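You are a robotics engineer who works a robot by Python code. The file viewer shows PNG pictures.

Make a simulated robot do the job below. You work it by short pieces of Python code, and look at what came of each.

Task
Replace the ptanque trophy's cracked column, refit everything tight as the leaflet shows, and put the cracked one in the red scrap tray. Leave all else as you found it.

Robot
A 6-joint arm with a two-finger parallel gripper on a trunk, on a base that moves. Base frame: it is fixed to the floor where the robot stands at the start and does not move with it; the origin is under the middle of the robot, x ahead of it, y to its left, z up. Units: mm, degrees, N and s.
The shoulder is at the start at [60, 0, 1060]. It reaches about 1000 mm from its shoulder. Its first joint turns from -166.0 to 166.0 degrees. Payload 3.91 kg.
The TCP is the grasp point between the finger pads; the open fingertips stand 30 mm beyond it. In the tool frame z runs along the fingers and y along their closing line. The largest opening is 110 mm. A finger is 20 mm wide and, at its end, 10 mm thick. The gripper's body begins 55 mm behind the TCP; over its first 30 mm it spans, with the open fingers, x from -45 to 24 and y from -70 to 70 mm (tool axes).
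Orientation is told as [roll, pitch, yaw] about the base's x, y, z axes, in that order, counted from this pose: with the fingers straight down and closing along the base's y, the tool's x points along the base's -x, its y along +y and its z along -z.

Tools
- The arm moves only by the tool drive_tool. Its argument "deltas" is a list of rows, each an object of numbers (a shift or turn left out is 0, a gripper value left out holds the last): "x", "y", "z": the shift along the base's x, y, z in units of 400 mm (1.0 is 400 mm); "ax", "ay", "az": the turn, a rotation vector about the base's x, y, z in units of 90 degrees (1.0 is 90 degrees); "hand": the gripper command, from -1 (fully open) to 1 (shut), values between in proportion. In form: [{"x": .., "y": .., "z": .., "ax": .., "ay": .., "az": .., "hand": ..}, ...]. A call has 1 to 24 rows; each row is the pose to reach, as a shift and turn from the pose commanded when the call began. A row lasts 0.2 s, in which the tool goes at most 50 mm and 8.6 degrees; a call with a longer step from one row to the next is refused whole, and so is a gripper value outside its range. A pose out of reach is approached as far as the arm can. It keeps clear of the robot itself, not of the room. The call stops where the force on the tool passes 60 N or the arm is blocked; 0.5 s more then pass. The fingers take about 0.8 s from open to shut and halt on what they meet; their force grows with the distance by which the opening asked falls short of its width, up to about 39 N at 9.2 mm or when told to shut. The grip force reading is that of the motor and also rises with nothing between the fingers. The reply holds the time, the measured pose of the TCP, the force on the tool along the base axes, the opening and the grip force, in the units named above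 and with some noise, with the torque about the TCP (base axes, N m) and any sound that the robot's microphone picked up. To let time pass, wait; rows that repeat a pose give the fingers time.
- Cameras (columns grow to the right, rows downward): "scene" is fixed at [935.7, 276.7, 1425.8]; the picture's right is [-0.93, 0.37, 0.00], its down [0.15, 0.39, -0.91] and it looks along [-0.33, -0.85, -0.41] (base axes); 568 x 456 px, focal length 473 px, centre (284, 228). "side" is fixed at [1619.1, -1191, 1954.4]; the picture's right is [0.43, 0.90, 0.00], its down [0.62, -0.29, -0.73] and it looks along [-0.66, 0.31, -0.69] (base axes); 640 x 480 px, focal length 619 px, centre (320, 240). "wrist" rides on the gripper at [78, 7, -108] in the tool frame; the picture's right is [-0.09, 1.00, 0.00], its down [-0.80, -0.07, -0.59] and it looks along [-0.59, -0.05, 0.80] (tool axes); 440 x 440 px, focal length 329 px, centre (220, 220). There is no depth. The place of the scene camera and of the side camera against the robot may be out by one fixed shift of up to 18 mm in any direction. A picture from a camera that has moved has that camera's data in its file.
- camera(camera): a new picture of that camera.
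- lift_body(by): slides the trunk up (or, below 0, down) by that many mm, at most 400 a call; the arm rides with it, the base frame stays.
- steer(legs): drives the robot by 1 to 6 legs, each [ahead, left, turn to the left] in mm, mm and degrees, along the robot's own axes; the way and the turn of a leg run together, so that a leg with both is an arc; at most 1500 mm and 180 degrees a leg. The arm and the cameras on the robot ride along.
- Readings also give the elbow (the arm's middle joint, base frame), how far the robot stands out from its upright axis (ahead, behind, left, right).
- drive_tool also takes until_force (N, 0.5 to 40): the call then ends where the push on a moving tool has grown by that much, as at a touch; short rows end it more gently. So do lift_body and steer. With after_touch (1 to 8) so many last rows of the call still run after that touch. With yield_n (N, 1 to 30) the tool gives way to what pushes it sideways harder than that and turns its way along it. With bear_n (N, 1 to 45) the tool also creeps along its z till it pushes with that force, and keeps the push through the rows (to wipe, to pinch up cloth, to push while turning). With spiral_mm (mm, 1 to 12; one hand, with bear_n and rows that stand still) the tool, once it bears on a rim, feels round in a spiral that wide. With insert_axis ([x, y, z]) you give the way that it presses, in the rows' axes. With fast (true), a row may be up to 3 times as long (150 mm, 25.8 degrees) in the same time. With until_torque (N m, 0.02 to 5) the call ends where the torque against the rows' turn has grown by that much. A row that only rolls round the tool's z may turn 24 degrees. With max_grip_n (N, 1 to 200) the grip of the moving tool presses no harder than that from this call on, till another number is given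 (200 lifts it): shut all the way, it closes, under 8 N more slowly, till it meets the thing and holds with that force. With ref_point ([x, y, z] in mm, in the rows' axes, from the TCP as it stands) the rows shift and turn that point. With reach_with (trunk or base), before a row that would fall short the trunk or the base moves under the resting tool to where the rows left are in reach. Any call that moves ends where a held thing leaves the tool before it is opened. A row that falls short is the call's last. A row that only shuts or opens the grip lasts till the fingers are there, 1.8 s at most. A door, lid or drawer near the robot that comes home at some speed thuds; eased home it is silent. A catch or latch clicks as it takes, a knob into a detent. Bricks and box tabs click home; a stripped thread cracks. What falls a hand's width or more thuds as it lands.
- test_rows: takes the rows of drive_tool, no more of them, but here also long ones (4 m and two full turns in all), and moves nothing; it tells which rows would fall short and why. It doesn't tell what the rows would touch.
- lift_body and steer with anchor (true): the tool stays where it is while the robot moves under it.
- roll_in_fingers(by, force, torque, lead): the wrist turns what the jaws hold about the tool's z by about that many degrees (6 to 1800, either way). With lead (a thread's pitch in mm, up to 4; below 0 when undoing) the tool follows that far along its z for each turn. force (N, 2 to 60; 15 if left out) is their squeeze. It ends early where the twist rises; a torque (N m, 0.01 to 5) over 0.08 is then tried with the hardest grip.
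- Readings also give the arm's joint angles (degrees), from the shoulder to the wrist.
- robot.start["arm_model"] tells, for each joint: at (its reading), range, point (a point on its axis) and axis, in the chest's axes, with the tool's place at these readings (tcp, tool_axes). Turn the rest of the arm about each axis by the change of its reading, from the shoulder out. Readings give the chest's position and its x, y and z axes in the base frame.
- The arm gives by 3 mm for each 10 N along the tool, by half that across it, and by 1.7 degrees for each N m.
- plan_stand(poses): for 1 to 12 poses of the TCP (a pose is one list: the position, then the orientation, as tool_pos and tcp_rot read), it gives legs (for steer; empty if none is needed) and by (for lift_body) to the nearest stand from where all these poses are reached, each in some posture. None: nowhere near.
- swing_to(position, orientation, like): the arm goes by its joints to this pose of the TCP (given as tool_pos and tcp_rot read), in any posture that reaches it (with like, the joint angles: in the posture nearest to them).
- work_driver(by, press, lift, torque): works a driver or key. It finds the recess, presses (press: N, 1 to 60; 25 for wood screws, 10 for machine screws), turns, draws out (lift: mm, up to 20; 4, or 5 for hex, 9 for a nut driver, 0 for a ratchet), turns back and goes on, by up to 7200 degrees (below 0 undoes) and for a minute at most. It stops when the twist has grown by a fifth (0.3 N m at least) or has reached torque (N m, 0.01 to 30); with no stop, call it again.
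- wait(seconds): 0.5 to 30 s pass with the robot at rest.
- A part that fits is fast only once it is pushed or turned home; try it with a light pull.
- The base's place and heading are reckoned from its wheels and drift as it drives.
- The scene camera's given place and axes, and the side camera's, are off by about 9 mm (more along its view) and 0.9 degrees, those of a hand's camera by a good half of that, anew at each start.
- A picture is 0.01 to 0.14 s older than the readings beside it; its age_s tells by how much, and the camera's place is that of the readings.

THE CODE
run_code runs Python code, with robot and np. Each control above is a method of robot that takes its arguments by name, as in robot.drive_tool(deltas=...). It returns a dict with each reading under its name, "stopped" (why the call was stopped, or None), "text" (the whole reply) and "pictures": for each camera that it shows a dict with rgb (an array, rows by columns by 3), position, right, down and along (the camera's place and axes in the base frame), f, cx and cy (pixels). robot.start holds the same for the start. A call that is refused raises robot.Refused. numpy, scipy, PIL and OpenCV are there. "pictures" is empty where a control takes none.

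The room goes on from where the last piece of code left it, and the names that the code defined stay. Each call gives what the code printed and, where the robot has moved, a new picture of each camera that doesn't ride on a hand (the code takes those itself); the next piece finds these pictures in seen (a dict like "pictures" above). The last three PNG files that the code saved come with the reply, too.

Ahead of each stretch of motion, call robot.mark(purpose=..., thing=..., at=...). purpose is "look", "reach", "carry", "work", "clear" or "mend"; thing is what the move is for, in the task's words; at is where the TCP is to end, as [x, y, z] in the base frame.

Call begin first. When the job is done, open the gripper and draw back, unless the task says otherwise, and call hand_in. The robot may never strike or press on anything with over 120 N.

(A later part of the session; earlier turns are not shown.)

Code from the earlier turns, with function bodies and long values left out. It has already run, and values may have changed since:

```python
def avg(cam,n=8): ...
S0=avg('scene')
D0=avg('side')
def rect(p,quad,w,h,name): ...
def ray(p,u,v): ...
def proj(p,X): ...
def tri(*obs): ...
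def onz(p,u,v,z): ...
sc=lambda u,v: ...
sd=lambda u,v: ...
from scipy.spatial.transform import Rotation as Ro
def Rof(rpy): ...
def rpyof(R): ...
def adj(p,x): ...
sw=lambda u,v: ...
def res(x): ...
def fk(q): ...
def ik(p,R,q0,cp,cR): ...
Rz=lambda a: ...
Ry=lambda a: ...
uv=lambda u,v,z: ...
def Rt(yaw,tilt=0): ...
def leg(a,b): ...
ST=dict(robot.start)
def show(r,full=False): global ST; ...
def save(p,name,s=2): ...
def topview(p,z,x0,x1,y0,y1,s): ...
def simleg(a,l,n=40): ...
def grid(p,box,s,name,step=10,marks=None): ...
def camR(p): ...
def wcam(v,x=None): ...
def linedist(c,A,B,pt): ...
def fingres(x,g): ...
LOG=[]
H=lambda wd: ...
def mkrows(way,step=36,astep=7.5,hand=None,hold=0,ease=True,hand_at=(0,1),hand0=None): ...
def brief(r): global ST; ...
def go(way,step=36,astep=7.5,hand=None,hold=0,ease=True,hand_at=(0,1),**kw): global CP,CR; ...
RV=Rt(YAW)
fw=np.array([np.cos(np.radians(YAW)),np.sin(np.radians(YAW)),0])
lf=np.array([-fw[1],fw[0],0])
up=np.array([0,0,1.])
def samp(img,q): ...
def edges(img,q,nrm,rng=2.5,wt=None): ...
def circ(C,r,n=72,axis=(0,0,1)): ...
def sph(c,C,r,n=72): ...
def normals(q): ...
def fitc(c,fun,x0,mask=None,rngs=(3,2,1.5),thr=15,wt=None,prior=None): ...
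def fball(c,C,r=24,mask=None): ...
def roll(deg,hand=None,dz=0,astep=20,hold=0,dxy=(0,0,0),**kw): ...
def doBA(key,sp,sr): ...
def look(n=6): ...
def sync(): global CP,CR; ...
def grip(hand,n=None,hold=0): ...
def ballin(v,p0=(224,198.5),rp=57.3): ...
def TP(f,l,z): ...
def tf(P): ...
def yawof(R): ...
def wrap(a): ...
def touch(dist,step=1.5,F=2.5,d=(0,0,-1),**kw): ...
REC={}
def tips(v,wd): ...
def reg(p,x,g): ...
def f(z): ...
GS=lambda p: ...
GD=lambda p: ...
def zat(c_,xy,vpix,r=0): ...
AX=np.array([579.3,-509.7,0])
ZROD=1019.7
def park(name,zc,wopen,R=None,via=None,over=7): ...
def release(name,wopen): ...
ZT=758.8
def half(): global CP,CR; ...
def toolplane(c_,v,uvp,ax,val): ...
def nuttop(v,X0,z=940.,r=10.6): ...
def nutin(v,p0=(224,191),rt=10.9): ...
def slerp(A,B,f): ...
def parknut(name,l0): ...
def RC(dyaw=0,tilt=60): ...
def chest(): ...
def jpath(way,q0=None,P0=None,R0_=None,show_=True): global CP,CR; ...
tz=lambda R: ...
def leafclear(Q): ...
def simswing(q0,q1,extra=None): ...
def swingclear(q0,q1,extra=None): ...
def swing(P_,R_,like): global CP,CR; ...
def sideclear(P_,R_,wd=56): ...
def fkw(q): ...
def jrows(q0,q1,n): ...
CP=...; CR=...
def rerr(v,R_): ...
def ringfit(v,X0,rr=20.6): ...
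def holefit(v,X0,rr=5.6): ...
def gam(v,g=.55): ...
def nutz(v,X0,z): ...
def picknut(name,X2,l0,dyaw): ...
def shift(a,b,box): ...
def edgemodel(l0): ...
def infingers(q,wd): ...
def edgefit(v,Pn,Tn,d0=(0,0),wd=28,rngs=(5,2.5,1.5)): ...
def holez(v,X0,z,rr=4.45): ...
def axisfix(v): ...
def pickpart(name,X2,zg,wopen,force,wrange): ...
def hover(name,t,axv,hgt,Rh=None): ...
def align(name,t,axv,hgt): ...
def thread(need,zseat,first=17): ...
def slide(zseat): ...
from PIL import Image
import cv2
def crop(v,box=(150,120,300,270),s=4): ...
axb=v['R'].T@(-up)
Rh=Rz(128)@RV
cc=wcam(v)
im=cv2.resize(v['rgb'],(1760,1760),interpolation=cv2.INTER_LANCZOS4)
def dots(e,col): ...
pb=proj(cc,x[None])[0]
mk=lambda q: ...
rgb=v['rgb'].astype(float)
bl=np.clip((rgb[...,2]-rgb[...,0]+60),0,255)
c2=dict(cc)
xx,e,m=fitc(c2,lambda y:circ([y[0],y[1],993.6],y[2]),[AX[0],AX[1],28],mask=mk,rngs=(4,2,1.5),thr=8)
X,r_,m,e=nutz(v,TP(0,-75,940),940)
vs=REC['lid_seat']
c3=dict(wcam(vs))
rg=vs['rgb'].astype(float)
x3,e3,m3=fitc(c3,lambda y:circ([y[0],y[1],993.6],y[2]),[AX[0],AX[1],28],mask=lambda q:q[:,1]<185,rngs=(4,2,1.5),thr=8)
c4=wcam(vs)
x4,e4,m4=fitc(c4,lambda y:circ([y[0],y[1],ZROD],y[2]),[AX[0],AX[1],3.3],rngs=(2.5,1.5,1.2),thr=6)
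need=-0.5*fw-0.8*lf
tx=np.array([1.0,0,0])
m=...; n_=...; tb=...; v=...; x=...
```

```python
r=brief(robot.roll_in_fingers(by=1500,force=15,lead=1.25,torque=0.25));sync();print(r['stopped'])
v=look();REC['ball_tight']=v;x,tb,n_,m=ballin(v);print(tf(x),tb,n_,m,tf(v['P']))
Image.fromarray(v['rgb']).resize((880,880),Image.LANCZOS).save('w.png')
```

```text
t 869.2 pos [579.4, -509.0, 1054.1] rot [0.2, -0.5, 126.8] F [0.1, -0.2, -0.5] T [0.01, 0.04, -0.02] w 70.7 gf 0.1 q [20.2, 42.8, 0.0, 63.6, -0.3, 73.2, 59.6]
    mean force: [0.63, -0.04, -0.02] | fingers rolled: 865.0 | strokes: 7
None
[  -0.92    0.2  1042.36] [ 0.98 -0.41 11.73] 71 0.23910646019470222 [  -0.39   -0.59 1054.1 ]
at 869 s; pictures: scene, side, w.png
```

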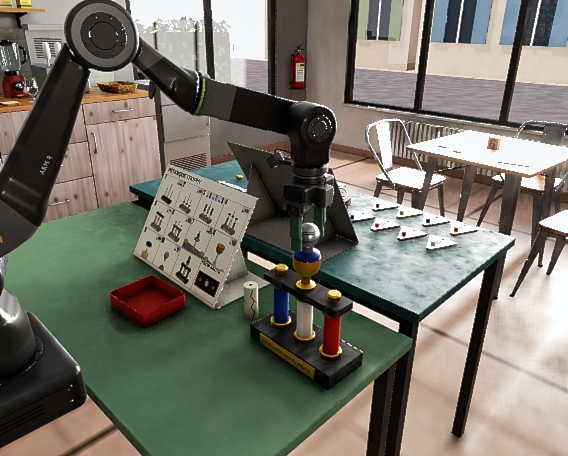

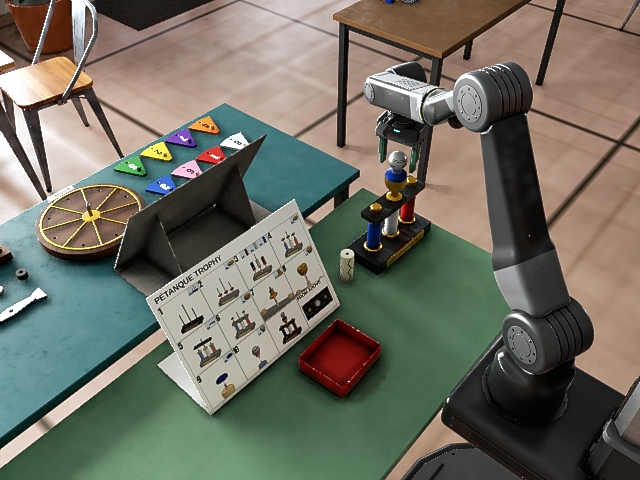

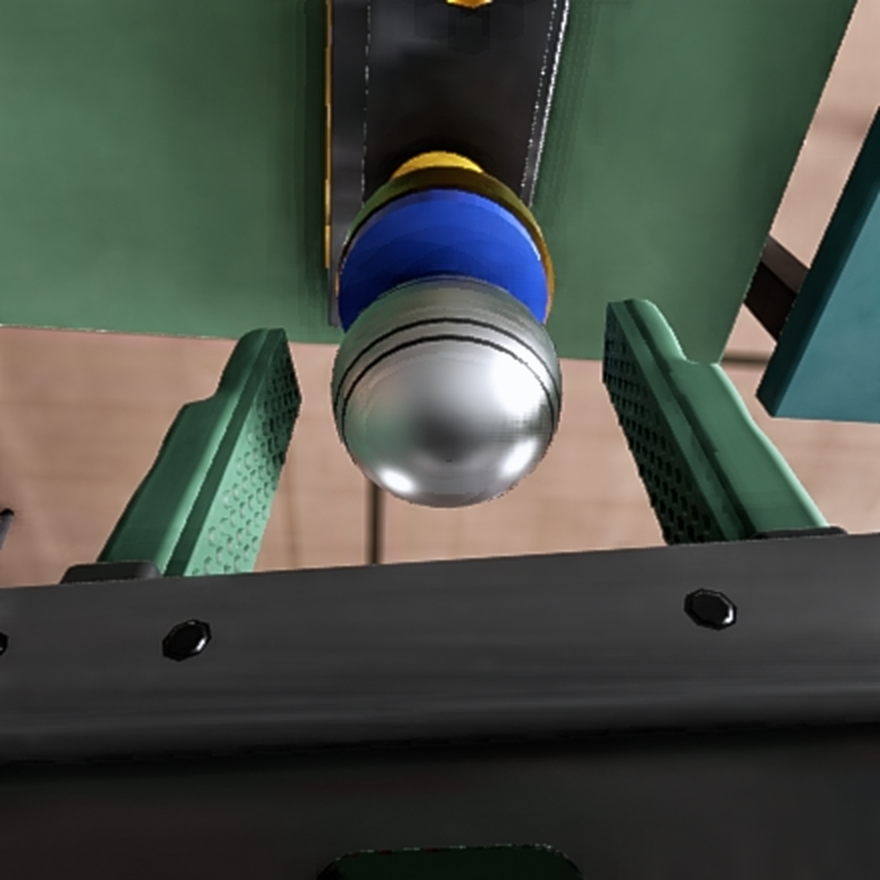

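```python
print(r['text'])
for L in LOG:
    if 'fingers rolled' in L['text']: print(L['clock'],L['tool_pos'],L['stopped'],'|',[l for l in L['text'].split('\n') if 'rolled' in l or 'strokes' in l or 'twist' in l or 'stop' in l])
```

```text
clock: 869.2
tool_pos: [579.4, -509.0, 1054.1]
tcp_rot: [0.2, -0.5, 126.8]
wrist_force: [0.1, -0.2, -0.5]
mean force: [0.63, -0.04, -0.02]
ft_torque: [0.01, 0.04, -0.02]
grip_width: 70.7
gripper_force: 0.1
joint angles: [20.2, 42.8, 0.0, 63.6, -0.3, 73.2, 59.6]
elbow: [920.5, -539.1, 1408.7]
trunk travel left (down, up): [-475.0, 65.0]
robot x, y, heading: [1228.4, -485.8, -153.3]
stands out: [660.0, 280.0, 280.0, 313.0]
chest position: [1225.2, -482.7, 1059.1]
chest axes: [[-0.8945, -0.447, -0.0014], [0.447, -0.8945, 0.0008], [-0.0016, 0.0001, 1.0]]
stops so far: 1
fingers rolled: 865.0
strokes: 7
92.8 [580.7, -510.0, 1058.1] None | ['stops so far: 1', 'fingers rolled: -830.0', 'strokes: 6']
138.7 [578.1, -508.6, 1063.9] it has come off its thread and is still held | ['stops so far: 1', 'fingers rolled: -540.0', 'strokes: 4', 'stopped: it has come off its thread and is still held']
251.6 [546.9, -442.0, 961.8] None | ['stops so far: 1', 'fingers rolled: -840.0', 'strokes: 6']
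305.5 [546.7, -441.7, 967.9] it has come off its thread and is still held | ['stops so far: 1', 'fingers rolled: -600.0', 'strokes: 6', 'stopped: it has come off its thread and is still held']
389.7 [611.5, -577.1, 961.3] None | ['stops so far: 1', 'fingers rolled: -1040.0', 'strokes: 7']
419.5 [612.6, -577.1, 966.2] it has come off its thread and is still held | ['stops so far: 1', 'fingers rolled: -360.0', 'strokes: 3', 'stopped: it has come off its thread and is still held']
635.8 [610.9, -577.0, 958.4] the twist at the wrist rose to the torque asked for | ['stops so far: 1', 'fingers rolled: 877.0', 'strokes: 7', 'stopped: the twist at the wrist rose to the torque asked for']
727.9 [547.2, -442.1, 957.3] the twist at the wrist rose to the torque asked for | ['stops so far: 1', 'fingers rolled: 816.0', 'strokes: 8', 'stopped: the twist at the wrist rose to the torque asked for']
869.2 [579.4, -509.0, 1054.1] None | ['stops so far: 1', 'fingers rolled: 865.0', 'strokes: 7']
at 869 s; pictures: none, as the robot has not moved
```

```python
r=brief(robot.roll_in_fingers(by=500,force=15,lead=1.25,torque=0.25));sync();print(r['stopped'])
v=look();REC['ball_tight']=v;x,tb,n_,m=ballin(v);print(tf(x),tb,n_,m,tf(v['P']))
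Image.fromarray(v['rgb']).resize((880,880),Image.LANCZOS).save('w.png')
```

```text
t 881.5 pos [578.9, -510.3, 1053.5] rot [0.1, -0.4, 124.5] F [0.4, 0.5, -0.8] T [-0.02, -0.01, 0.04] w 70.8 gf 0.0 q [20.2, 42.8, 0.0, 63.7, -0.3, 73.1, 62.0]
    mean force: [0.62, 0.35, -0.18] | fingers rolled: 1.0 | strokes: 2 | stopped: the twist at the wrist rose to the torque asked for
the twist at the wrist rose to the torque asked for
[   0.24    0.94 1042.55] [ 0.7  -0.3  10.94] 70 0.23221435074389332 [   0.62    0.37 1053.5 ]
at 882 s; pictures: scene, side, w.png
```

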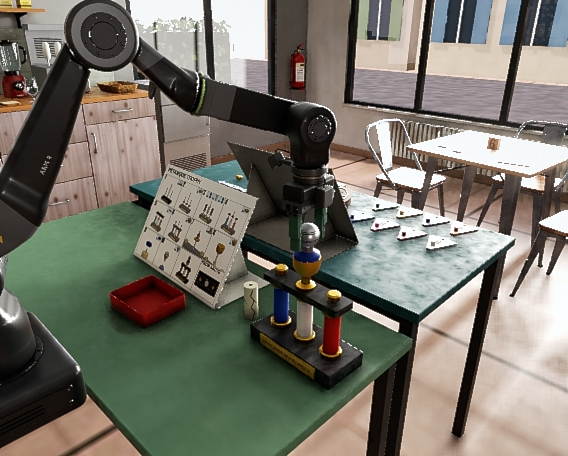

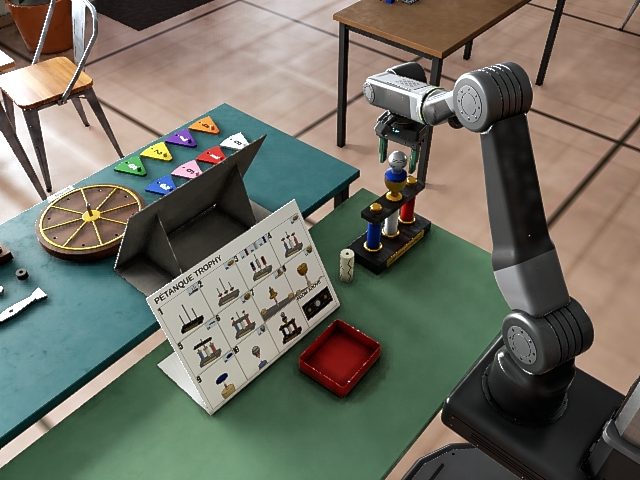

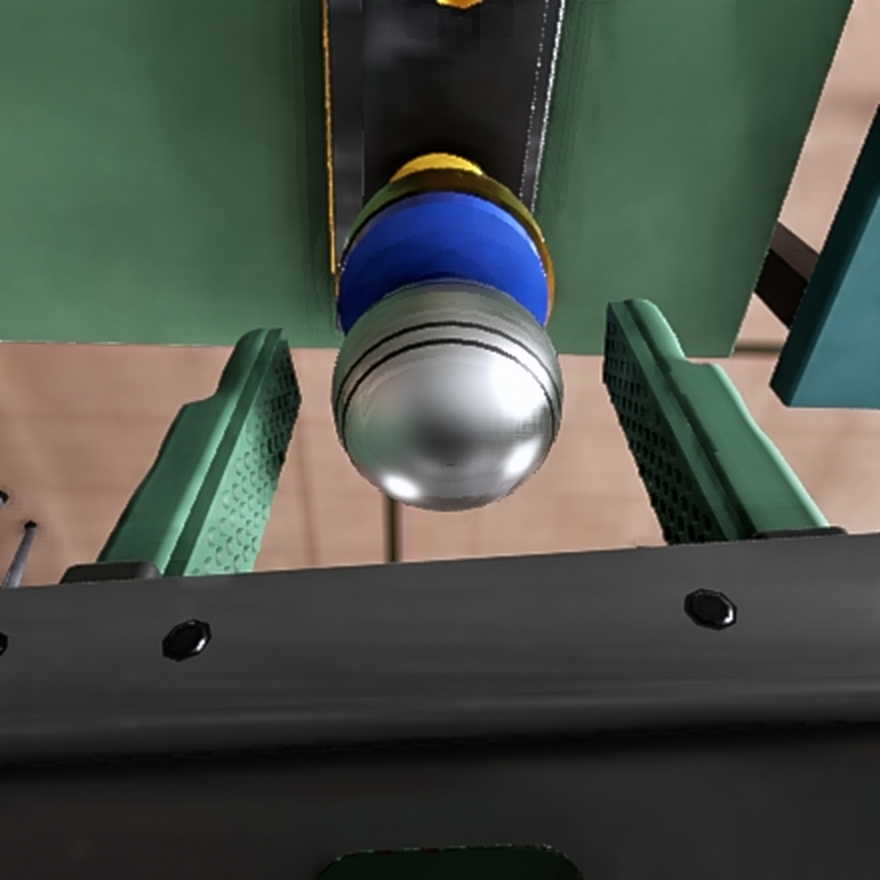

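```python
vh=REC['cup2_hover'];cc=wcam(vh)
for nm,p,z in [('plate corner',(735/2,84/2),924),('plate corner far',(718/2,238/2),924),('col hole',(843/2,110/2),848.7),('leaflet corner',(849/2,300/2),ZT)]:
    print(nm,tf(onz(cc,p[0],p[1],z)))
Xc0,rr,m,e=holez(vh,onz(cc,843/2,55,848.7),848.7);print('col',tf(Xc0),rr,m)
S=avg('scene',8);D=avg('side',8)
def up_(p,box,s): return np.array(Image.fromarray(np.clip(p['rgb'],0,255).astype(np.uint8)).crop(box).resize(((box[2]-box[0])*s,(box[3]-box[1])*s),Image.LANCZOS))
Image.fromarray(up_(S,(90,150,380,400),4)).save('s.png');Image.fromarray(up_(D,(260,130,470,410),4)).save('d.png')
```

```text
plate corner [-28.65 101.64 924.  ]
plate corner far [ 24.87 104.4  924.  ]
col hole [ -0.34 181.44 848.7 ]
leaflet corner [140.85 266.5  758.8 ]
col [  0.08 181.18 848.7 ] 4.270015250655672 0.07434099139157407
at 882 s; pictures: s.png, d.png
```

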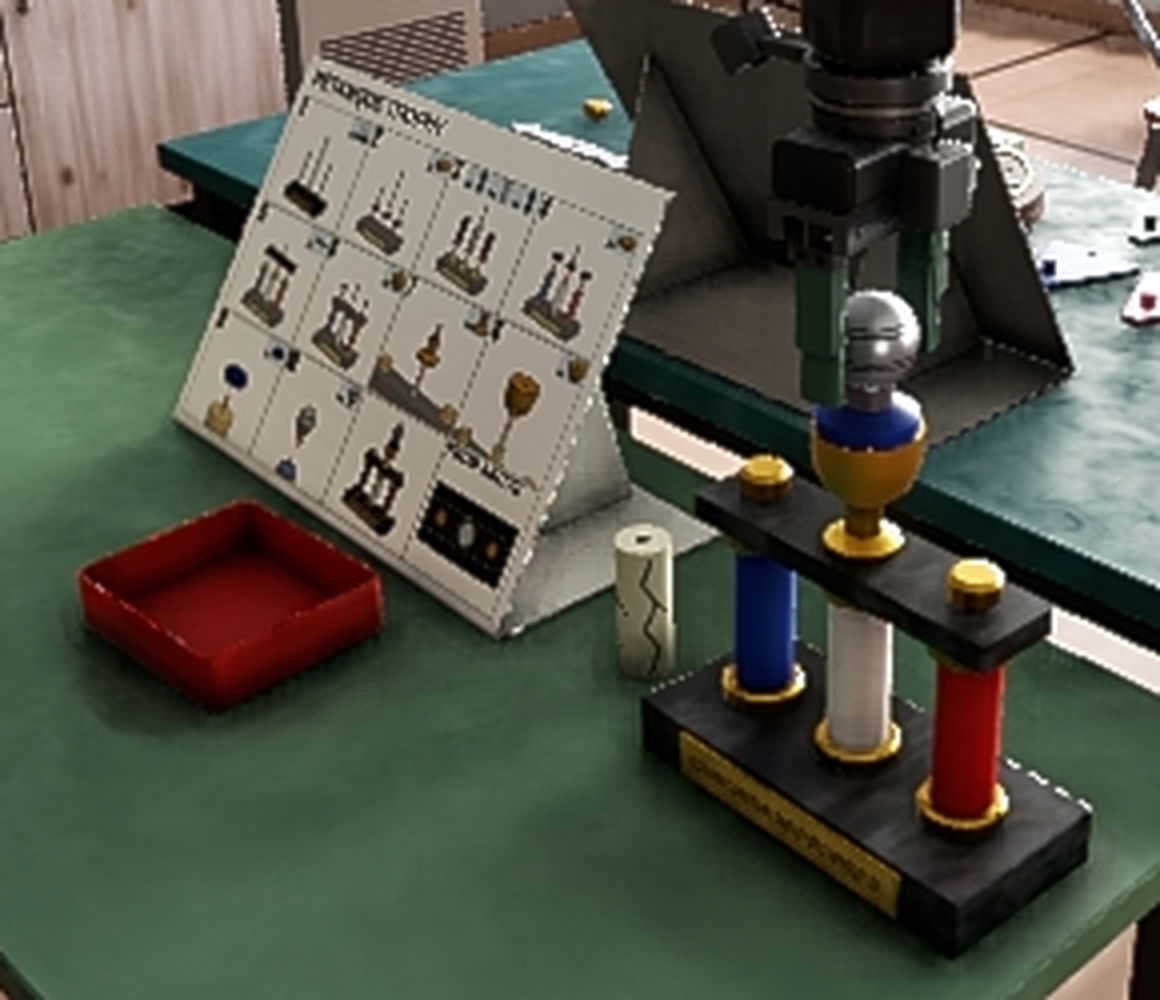

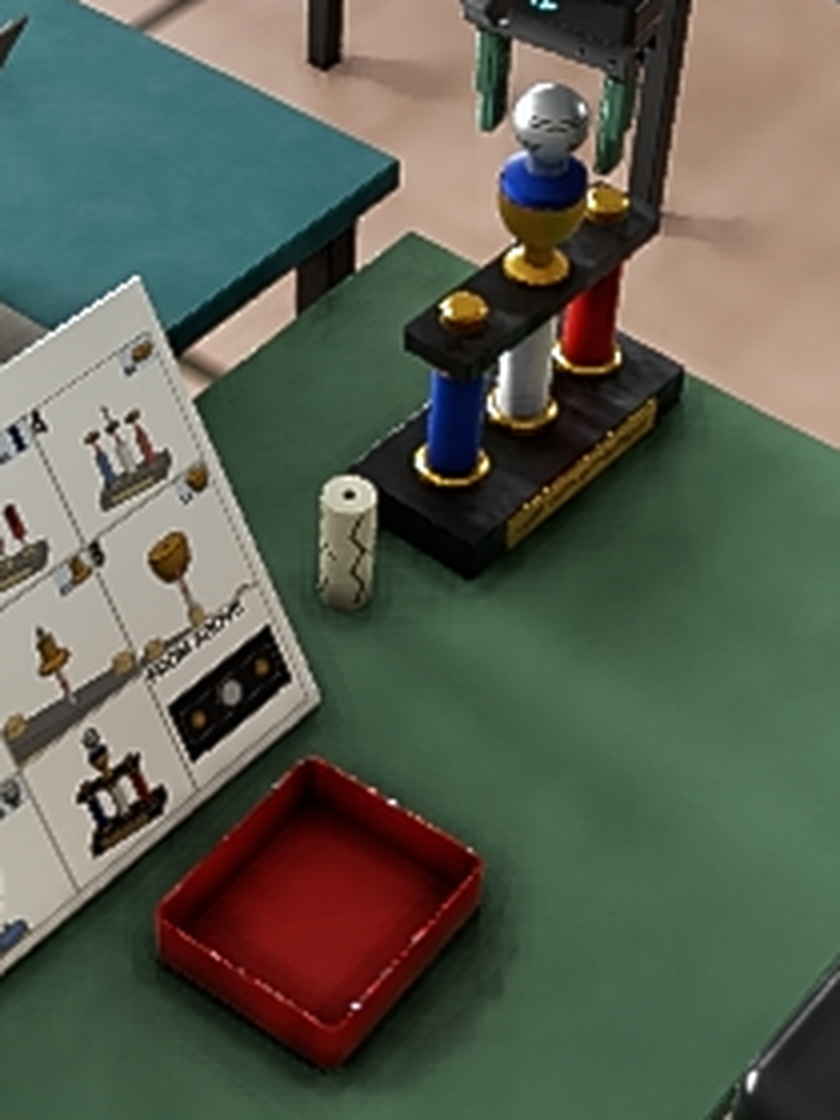

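```python
cs,cd=GS(S),GD(D)
ps=[(80,578),(247,502),(383,575),(217,658)];pd=[(330,1027),(157,915),(311,756),(485,866)]
cor=[]
for a,b in zip(ps,pd):
    A=onz(cs,90+a[0]/4-.5,150+a[1]/4-.5,800);B=onz(cd,260+b[0]/4-.5,130+b[1]/4-.5,800);print(tf(A),tf(B));cor.append((A+B)/2)
Xt=np.mean(cor,0);print('tray',tf(Xt))
Rc_=Rz(-82)@RV;print(Ro.from_matrix(Rc_@CR.T).as_rotvec(degrees=True))
way1=[(CP+up*55,Rc_),(TP(0,90,1105),Rc_),(TP(0,175,1040),Rc_),(TP(0,181,960),Rc_),(TP(0,181,895),Rc_)]
q=jpath(way1+[(TP(0,181,855),Rc_)])
Rt=Rz(-62)@RV
way2=[(TP(-4,181,890),Rc_),(TP(-85,212,930),Rz(-76)@RV),(np.r_[Xt[:2],930]+fw*12-lf*25,Rt),(np.r_[Xt[:2],905],Rt),(np.r_[Xt[:2],858],Rt)]
print();q=jpath(way2,q0=q,P0=TP(0,181,855),R0_=Rc_)
rows,_=mkrows(way1+[(TP(0,181,855),Rc_)]+way2,step=60);print(len(rows));print(robot.test_rows(deltas=rows)['text'])
```

```text
[-236.45  454.63  800.  ] [-230.42  456.05  800.  ]
[-111.04  471.14  800.  ] [-111.32  467.63  800.  ]
[-95.28 328.34 800.  ] [-97.34 323.03 800.  ]
[-217.11  315.27  800.  ] [-223.51  315.13  800.  ]
tray [-165.31  391.4   800.  ]
[-0.28 -0.31 -0.9 ]
[   1    0 1066] [20 42 62  0 75 62] 0.0
[   1    6 1108] [20 40 59  0 81 63] 0.0
[   0   55 1106] [15 38 63  0 79 68] 0.0
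[   0  100 1097] [11 36 67  0 76 72] 0.0
[   0  139 1068] [ 7 37 72  0 71 76] 0.0
[   0  175 1037] [ 3 38 75  0 67 80] 0.0
[  0 179 988] [ 2 42 78  0 60 81] 0.0
[  0 181 940] [ 2 46 80  0 54 81] 0.0
[  0 181 891] [ 2 50 81  0 48 81] 0.0
[  0 181 855] [ 2 54 81  0 44 81] 0.0

[ -1 181 867] [ 2 53 82  0 46 81] 0.0
[-25 189 900] [ 1 47 86  0 47 80] 0.0
[-66 205 920] [-1 41 93  0 45 79] 0.0
[-95 235 930] [-5 38 99  0 43 80] 0.0
[-115  279  930] [-11  36 102   0  42  82] 0.0
[-134  323  930] [-18  35 105   0  40  85] 0.0
[-153  367  930] [-25  34 106   0  40  88] 0.0
[-165  391  894] [-29  39 108   0  33  92] 0.0
[-165  391  858] [-29  44 108   0  28  92] 0.0
15
every row is in reach
at 882 s; pictures: scene, side
```

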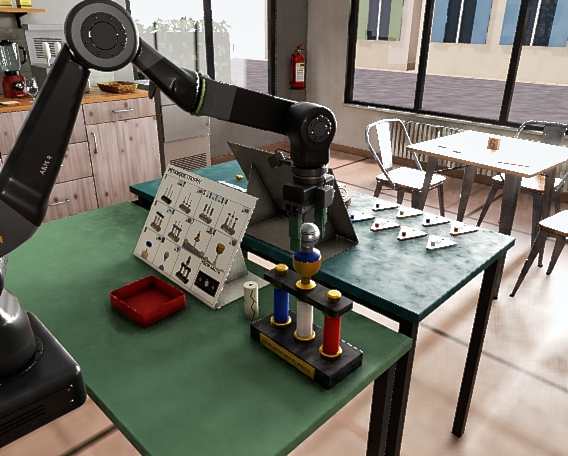

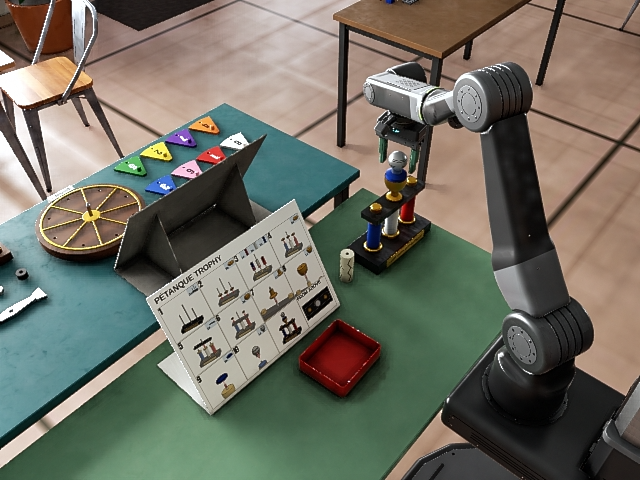

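```python
robot.mark(purpose='clear',thing='ball',at=(CP+up*50).tolist())
robot.mark(purpose='reach',thing='cracked column',at=TP(0,181.2,855).tolist())
go([(CP+up*50,Rc_),(TP(0,90,1102),Rc_),(TP(0,172,1040),Rc_),(TP(0,181.2,970),Rc_),(TP(0,181.2,896),Rc_)],hand=H(54),hand_at=(0.45,1))
v=look();REC['crack_above']=v;Xc,rr,m,e=holez(v,Xc0,848.7);print(tf(Xc),rr,m,tf(v['P']))
Image.fromarray(v['rgb']).resize((880,880),Image.LANCZOS).save('w.png')
```

```text
t 884.6 pos [658.4, -670.7, 894.2] rot [0.3, -0.2, 123.7] F [0.3, -0.1, 0.2] T [-0.01, -0.03, 0.02] w 53.7 gf 0.0 q [2.1, 49.7, 0.0, 81.8, -0.1, 48.3, 80.8]
    joints allow a turn about the tool's z of: [90.0, -250.0]
[  0.28 180.73 848.7 ] 4.429834114194049 0.06734537533245766 [ -1.77 179.37 894.2 ]
at 885 s; pictures: scene, side, w.png
```

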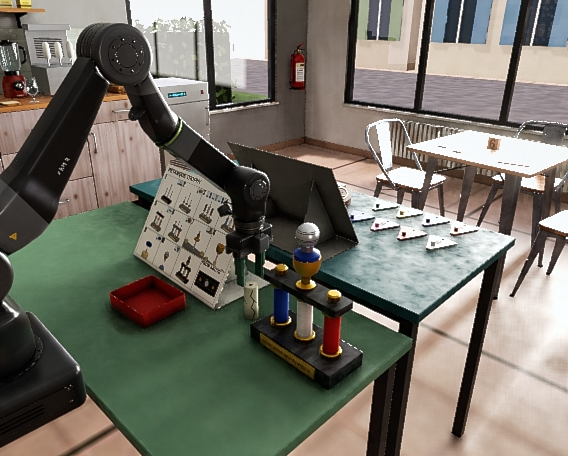

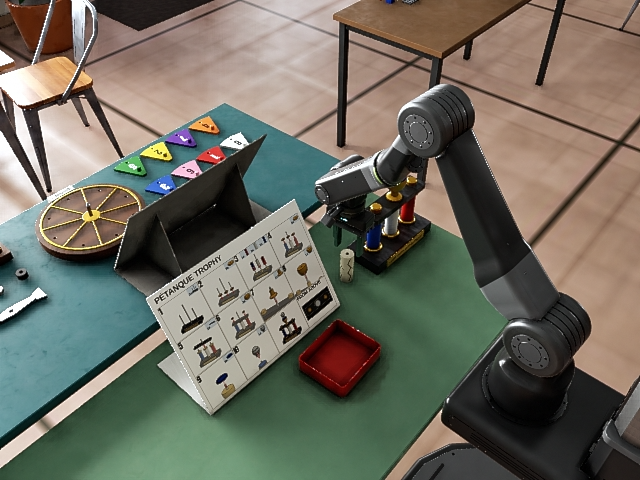

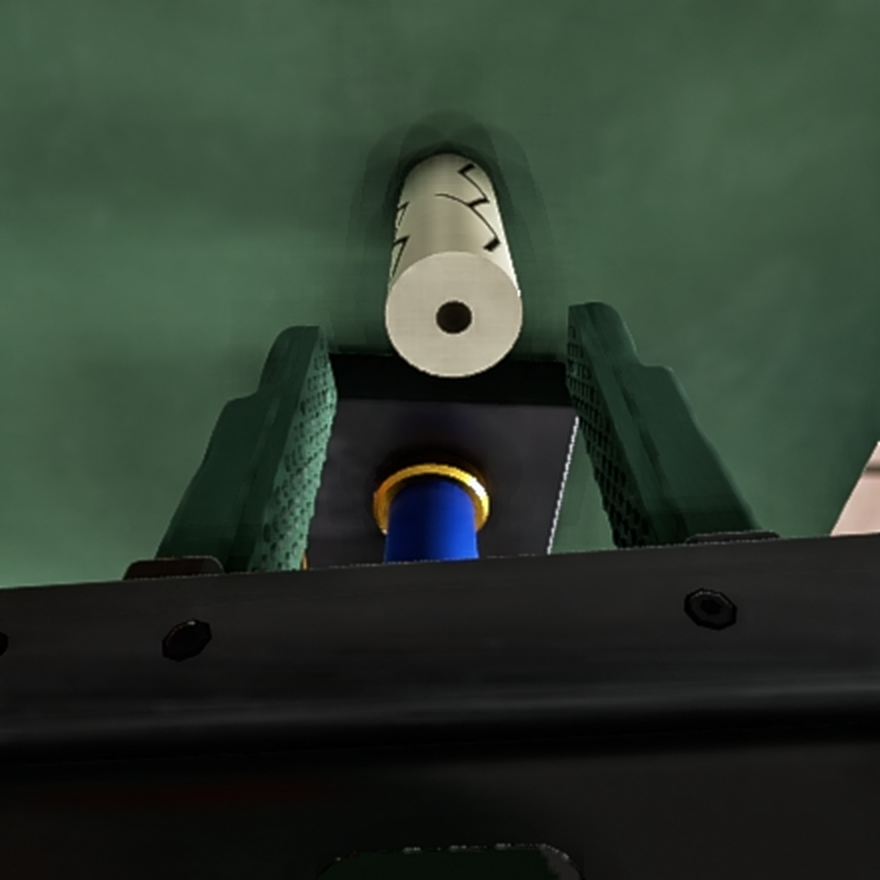

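```python
half()
r=go([(np.r_[Xc[:2],854],Rc_)],step=14,hand=H(50))
r=grip(1,15,hold=1);assert 31<r['grip_width']<36
v=look();X3,rr,m,e=holez(v,Xc,848.7);tc=v['R'].T@(X3-v['P']);print('in hand',tc,rr,m);REC['crack_pick']=v
zpick=ST['tool_pos'][2]
robot.mark(purpose='carry',thing='cracked column',at=[Xt[0],Xt[1],zpick+3])
go([(TP(-3,181,890),Rc_),(TP(-85,210,932),Rz(-76)@RV),(np.r_[Xt[:2],934]+fw*12-lf*25,Rt),(np.r_[Xt[:2],908],Rt),(np.r_[Xt[:2],zpick+18],Rt)],step=30)
v=look();REC['tray_above']=v
Image.fromarray(v['rgb']).resize((880,880),Image.LANCZOS).save('w.png')
```

```text
t 886.2 pos [656.2, -673.8, 858.0] rot [0.2, -0.2, 123.7] F [-0.5, -0.2, -0.4] T [0.01, 0.01, 0.0] w 49.8 gf 0.0 q [2.1, 53.9, 0.0, 81.6, -0.1, 44.3, 80.9]
    joints allow a turn about the tool's z of: [90.0, -250.0]
t 887.8 pos [656.1, -672.3, 856.2] rot [-0.1, 0.0, 123.7] F [0.3, -0.2, -0.4] T [0.03, -0.01, -0.02] w 33.4 gf 13.5 q [2.2, 54.0, 0.0, 81.2, 0.0, 44.7, 80.8]
    mean force: [-0.17, 0.16, -0.03] | joints allow a turn about the tool's z of: [90.0, -250.0]
in hand [ 0.77 -0.06  7.5 ] 4.504220947593672 0.0675830118181115
t 891.6 pos [896.4, -793.5, 876.8] rot [0.1, -0.1, 143.5] F [-0.2, -0.3, 0.1] T [-0.01, 0.0, 0.0] w 33.4 gf 13.6 q [-28.8, 41.1, 0.0, 108.0, -0.4, 30.6, 92.1]
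    joints allow a turn about the tool's z of: [80.0, -260.0]
at 892 s; pictures: scene, side, w.png
```

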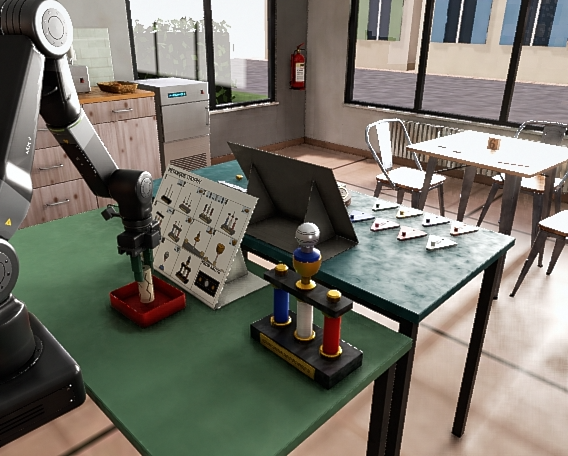

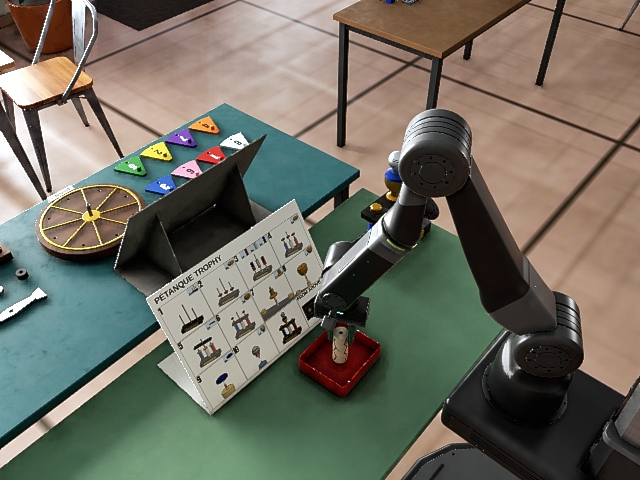

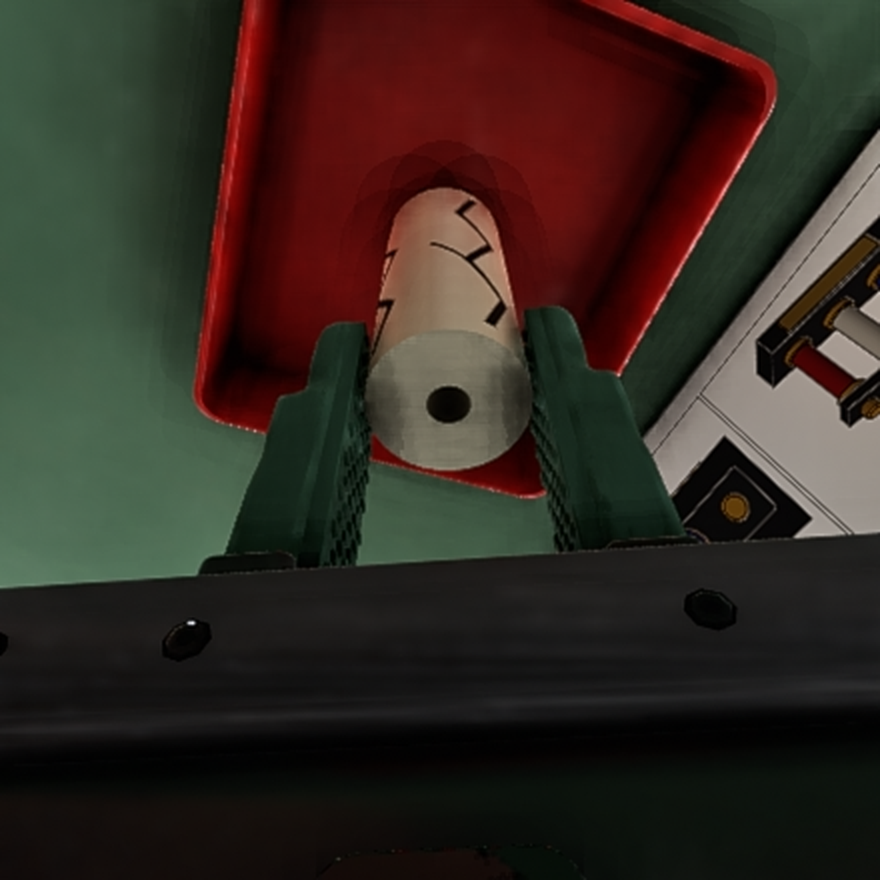

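```python
r=touch(ST['tool_pos'][2]-zpick+3,1.8,3);print(tf(ST['tool_pos']),r['stopped'])
if r['stopped'] and zpick-1<ST['tool_pos'][2]<zpick+9:
    release('cracked column',62)
    robot.mark(purpose='clear',thing='cracked column',at=TP(-160,380,1030).tolist())
    go([(CP+up*55,None),(TP(-160,380,1030),None)],hand=-1.0,hand_at=(0.5,1))
v=look();REC['end']=v
Image.fromarray(v['rgb']).resize((880,880),Image.LANCZOS).save('w.png')
```

```text
t 894.4 pos [897.7, -791.4, 860.5] rot [0.1, -0.1, 143.5] F [0.3, 0.0, -0.8] T [0.01, -0.03, 0.0] w 33.4 gf 13.6 q [-28.7, 43.4, 0.0, 108.4, -0.4, 27.8, 92.2]
    joints allow a turn about the tool's z of: [80.0, -260.0] | stopped in row 11: the force on the tool changed by as much as was asked; the commanded pose now lies on the row's line, as far along as the tool got
[-165.42  391.62  860.5 ] stopped in row 11: the force on the tool changed by as much as was asked; the commanded pose now lies on the row's line, as far along as the tool got
t 895.1 pos [897.3, -792.2, 859.6] rot [0.1, -0.1, 143.5] F [0.4, 1.7, -0.3] T [0.01, -0.02, 0.0] w 61.6 gf 0.0 q [-28.7, 43.5, 0.0, 108.2, -0.4, 28.0, 92.2]
    mean force: [0.01, -0.42, 0.49] | joints allow a turn about the tool's z of: [80.0, -260.0]
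t 896.9 pos [886.8, -782.3, 1030.1] rot [0.2, -0.1, 143.6] F [-0.6, -0.3, 0.4] T [0.0, -0.01, 0.03] w 109.9 gf 0.0 q [-26.8, 22.1, 0.0, 101.7, -0.3, 55.9, 90.0]
    joints allow a turn about the tool's z of: [80.0, -260.0]
at 897 s; pictures: scene, side, w.png
```

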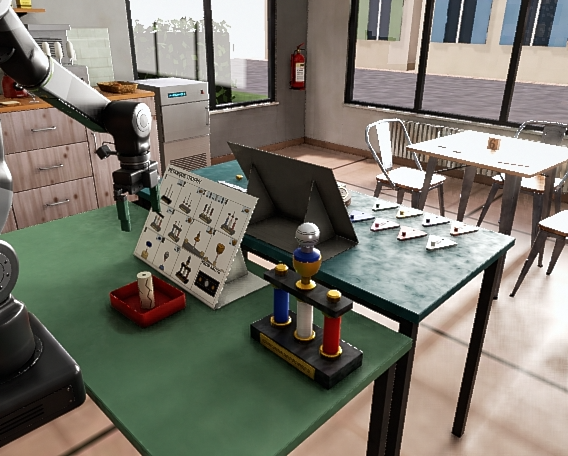

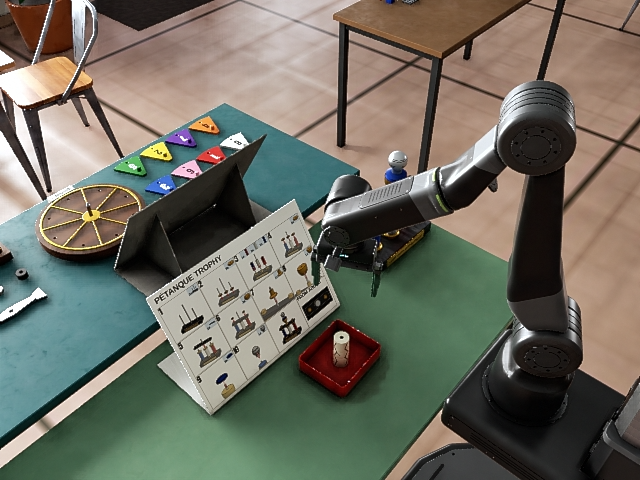

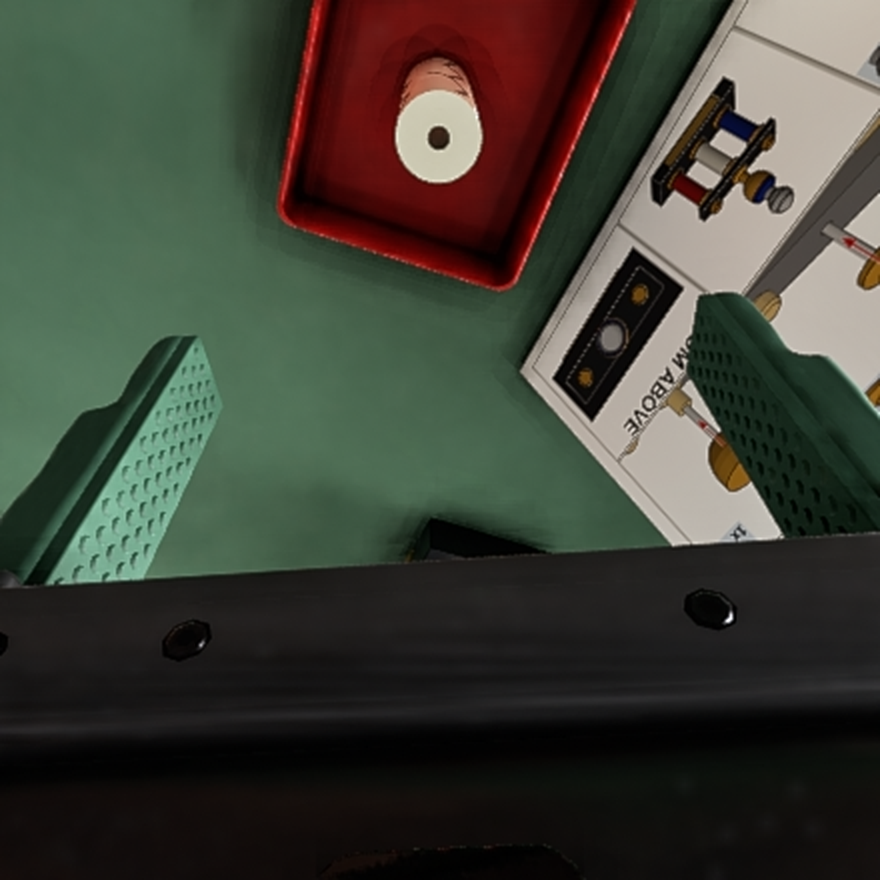

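```python
SE=avg('scene',12);DE=avg('side',12)
def rgbof(p): return p['rgb'] if isinstance(p,dict) else p
a0=dict(rgb=rgbof(S0));d0=dict(rgb=rgbof(D0))
Image.fromarray(np.hstack([up_(a0,(235,210,375,395),5),up_(SE,(235,210,375,395),5)])).save('s.png')
Image.fromarray(np.vstack([np.hstack([up_(a0,(0,0,568,456),1),up_(SE,(0,0,568,456),1),np.zeros((456,144,3),np.uint8)]),np.hstack([up_(d0,(0,0,640,480),1),up_(DE,(0,0,640,480),1)])])).save('d.png')
for nm,box in [('ball',(296,222,320,247)),('cup+lid',(292,246,323,278)),('left nut',(273,260,291,277)),('right nut',(325,287,343,304)),('base',(258,330,335,388)),('leaflet',(160,175,245,280)),('other stand',(260,150,350,215))]:
    try: print(nm,shift(rgbof(S0),SE['rgb'],box))
    except Exception as ex:
        try: print(nm,shift(S0,SE,box))
        except Exception as ex2: print(nm,'failed',ex2)
```

```text
ball (array([ 0.53, -0.05]), 0.973)
cup+lid (array([ 0.22, -0.01]), 0.963)
left nut (array([ 0.48, -0.06]), 0.964)
right nut (array([0.38, 0.02]), 0.891)
base (array([ 0.4 , -0.11]), 0.944)
leaflet (array([0.26, 0.04]), 0.956)
other stand (array([ 0.3 , -0.03]), 0.994)
at 897 s; pictures: s.png, d.png
```

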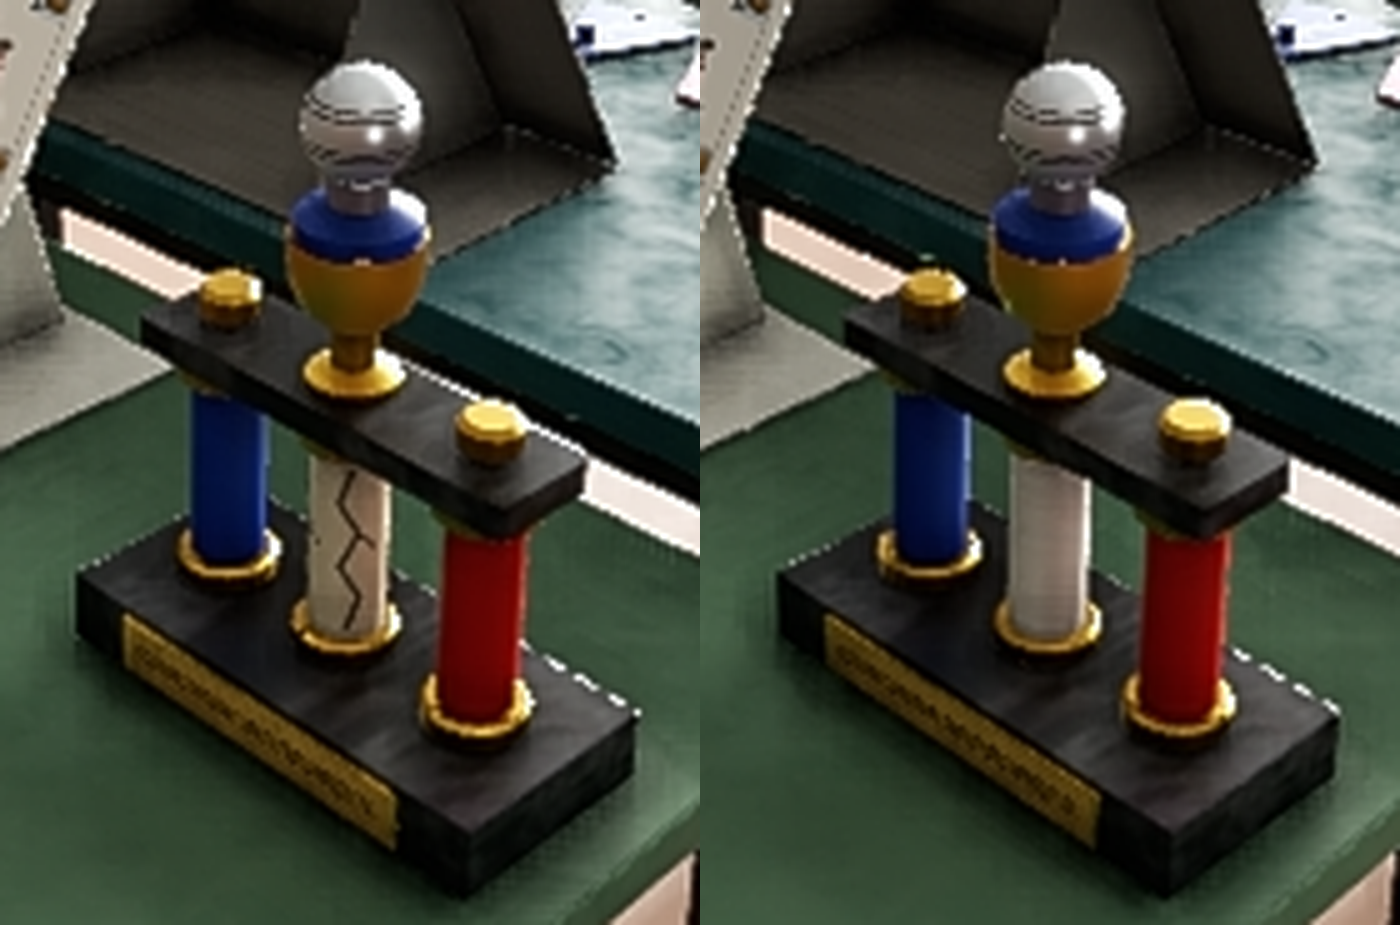

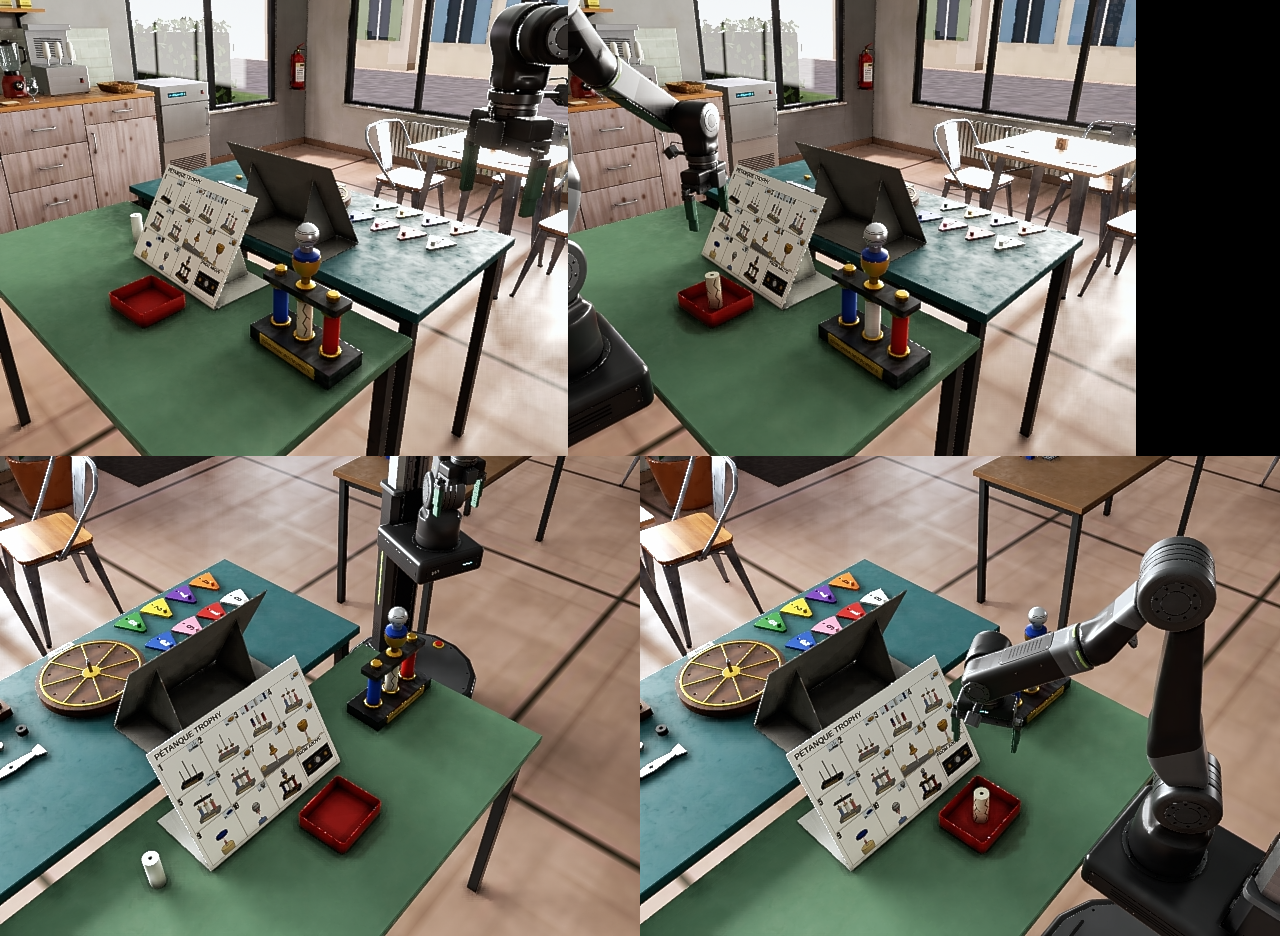

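Request:
hand_in()

```text
Handed in.
```

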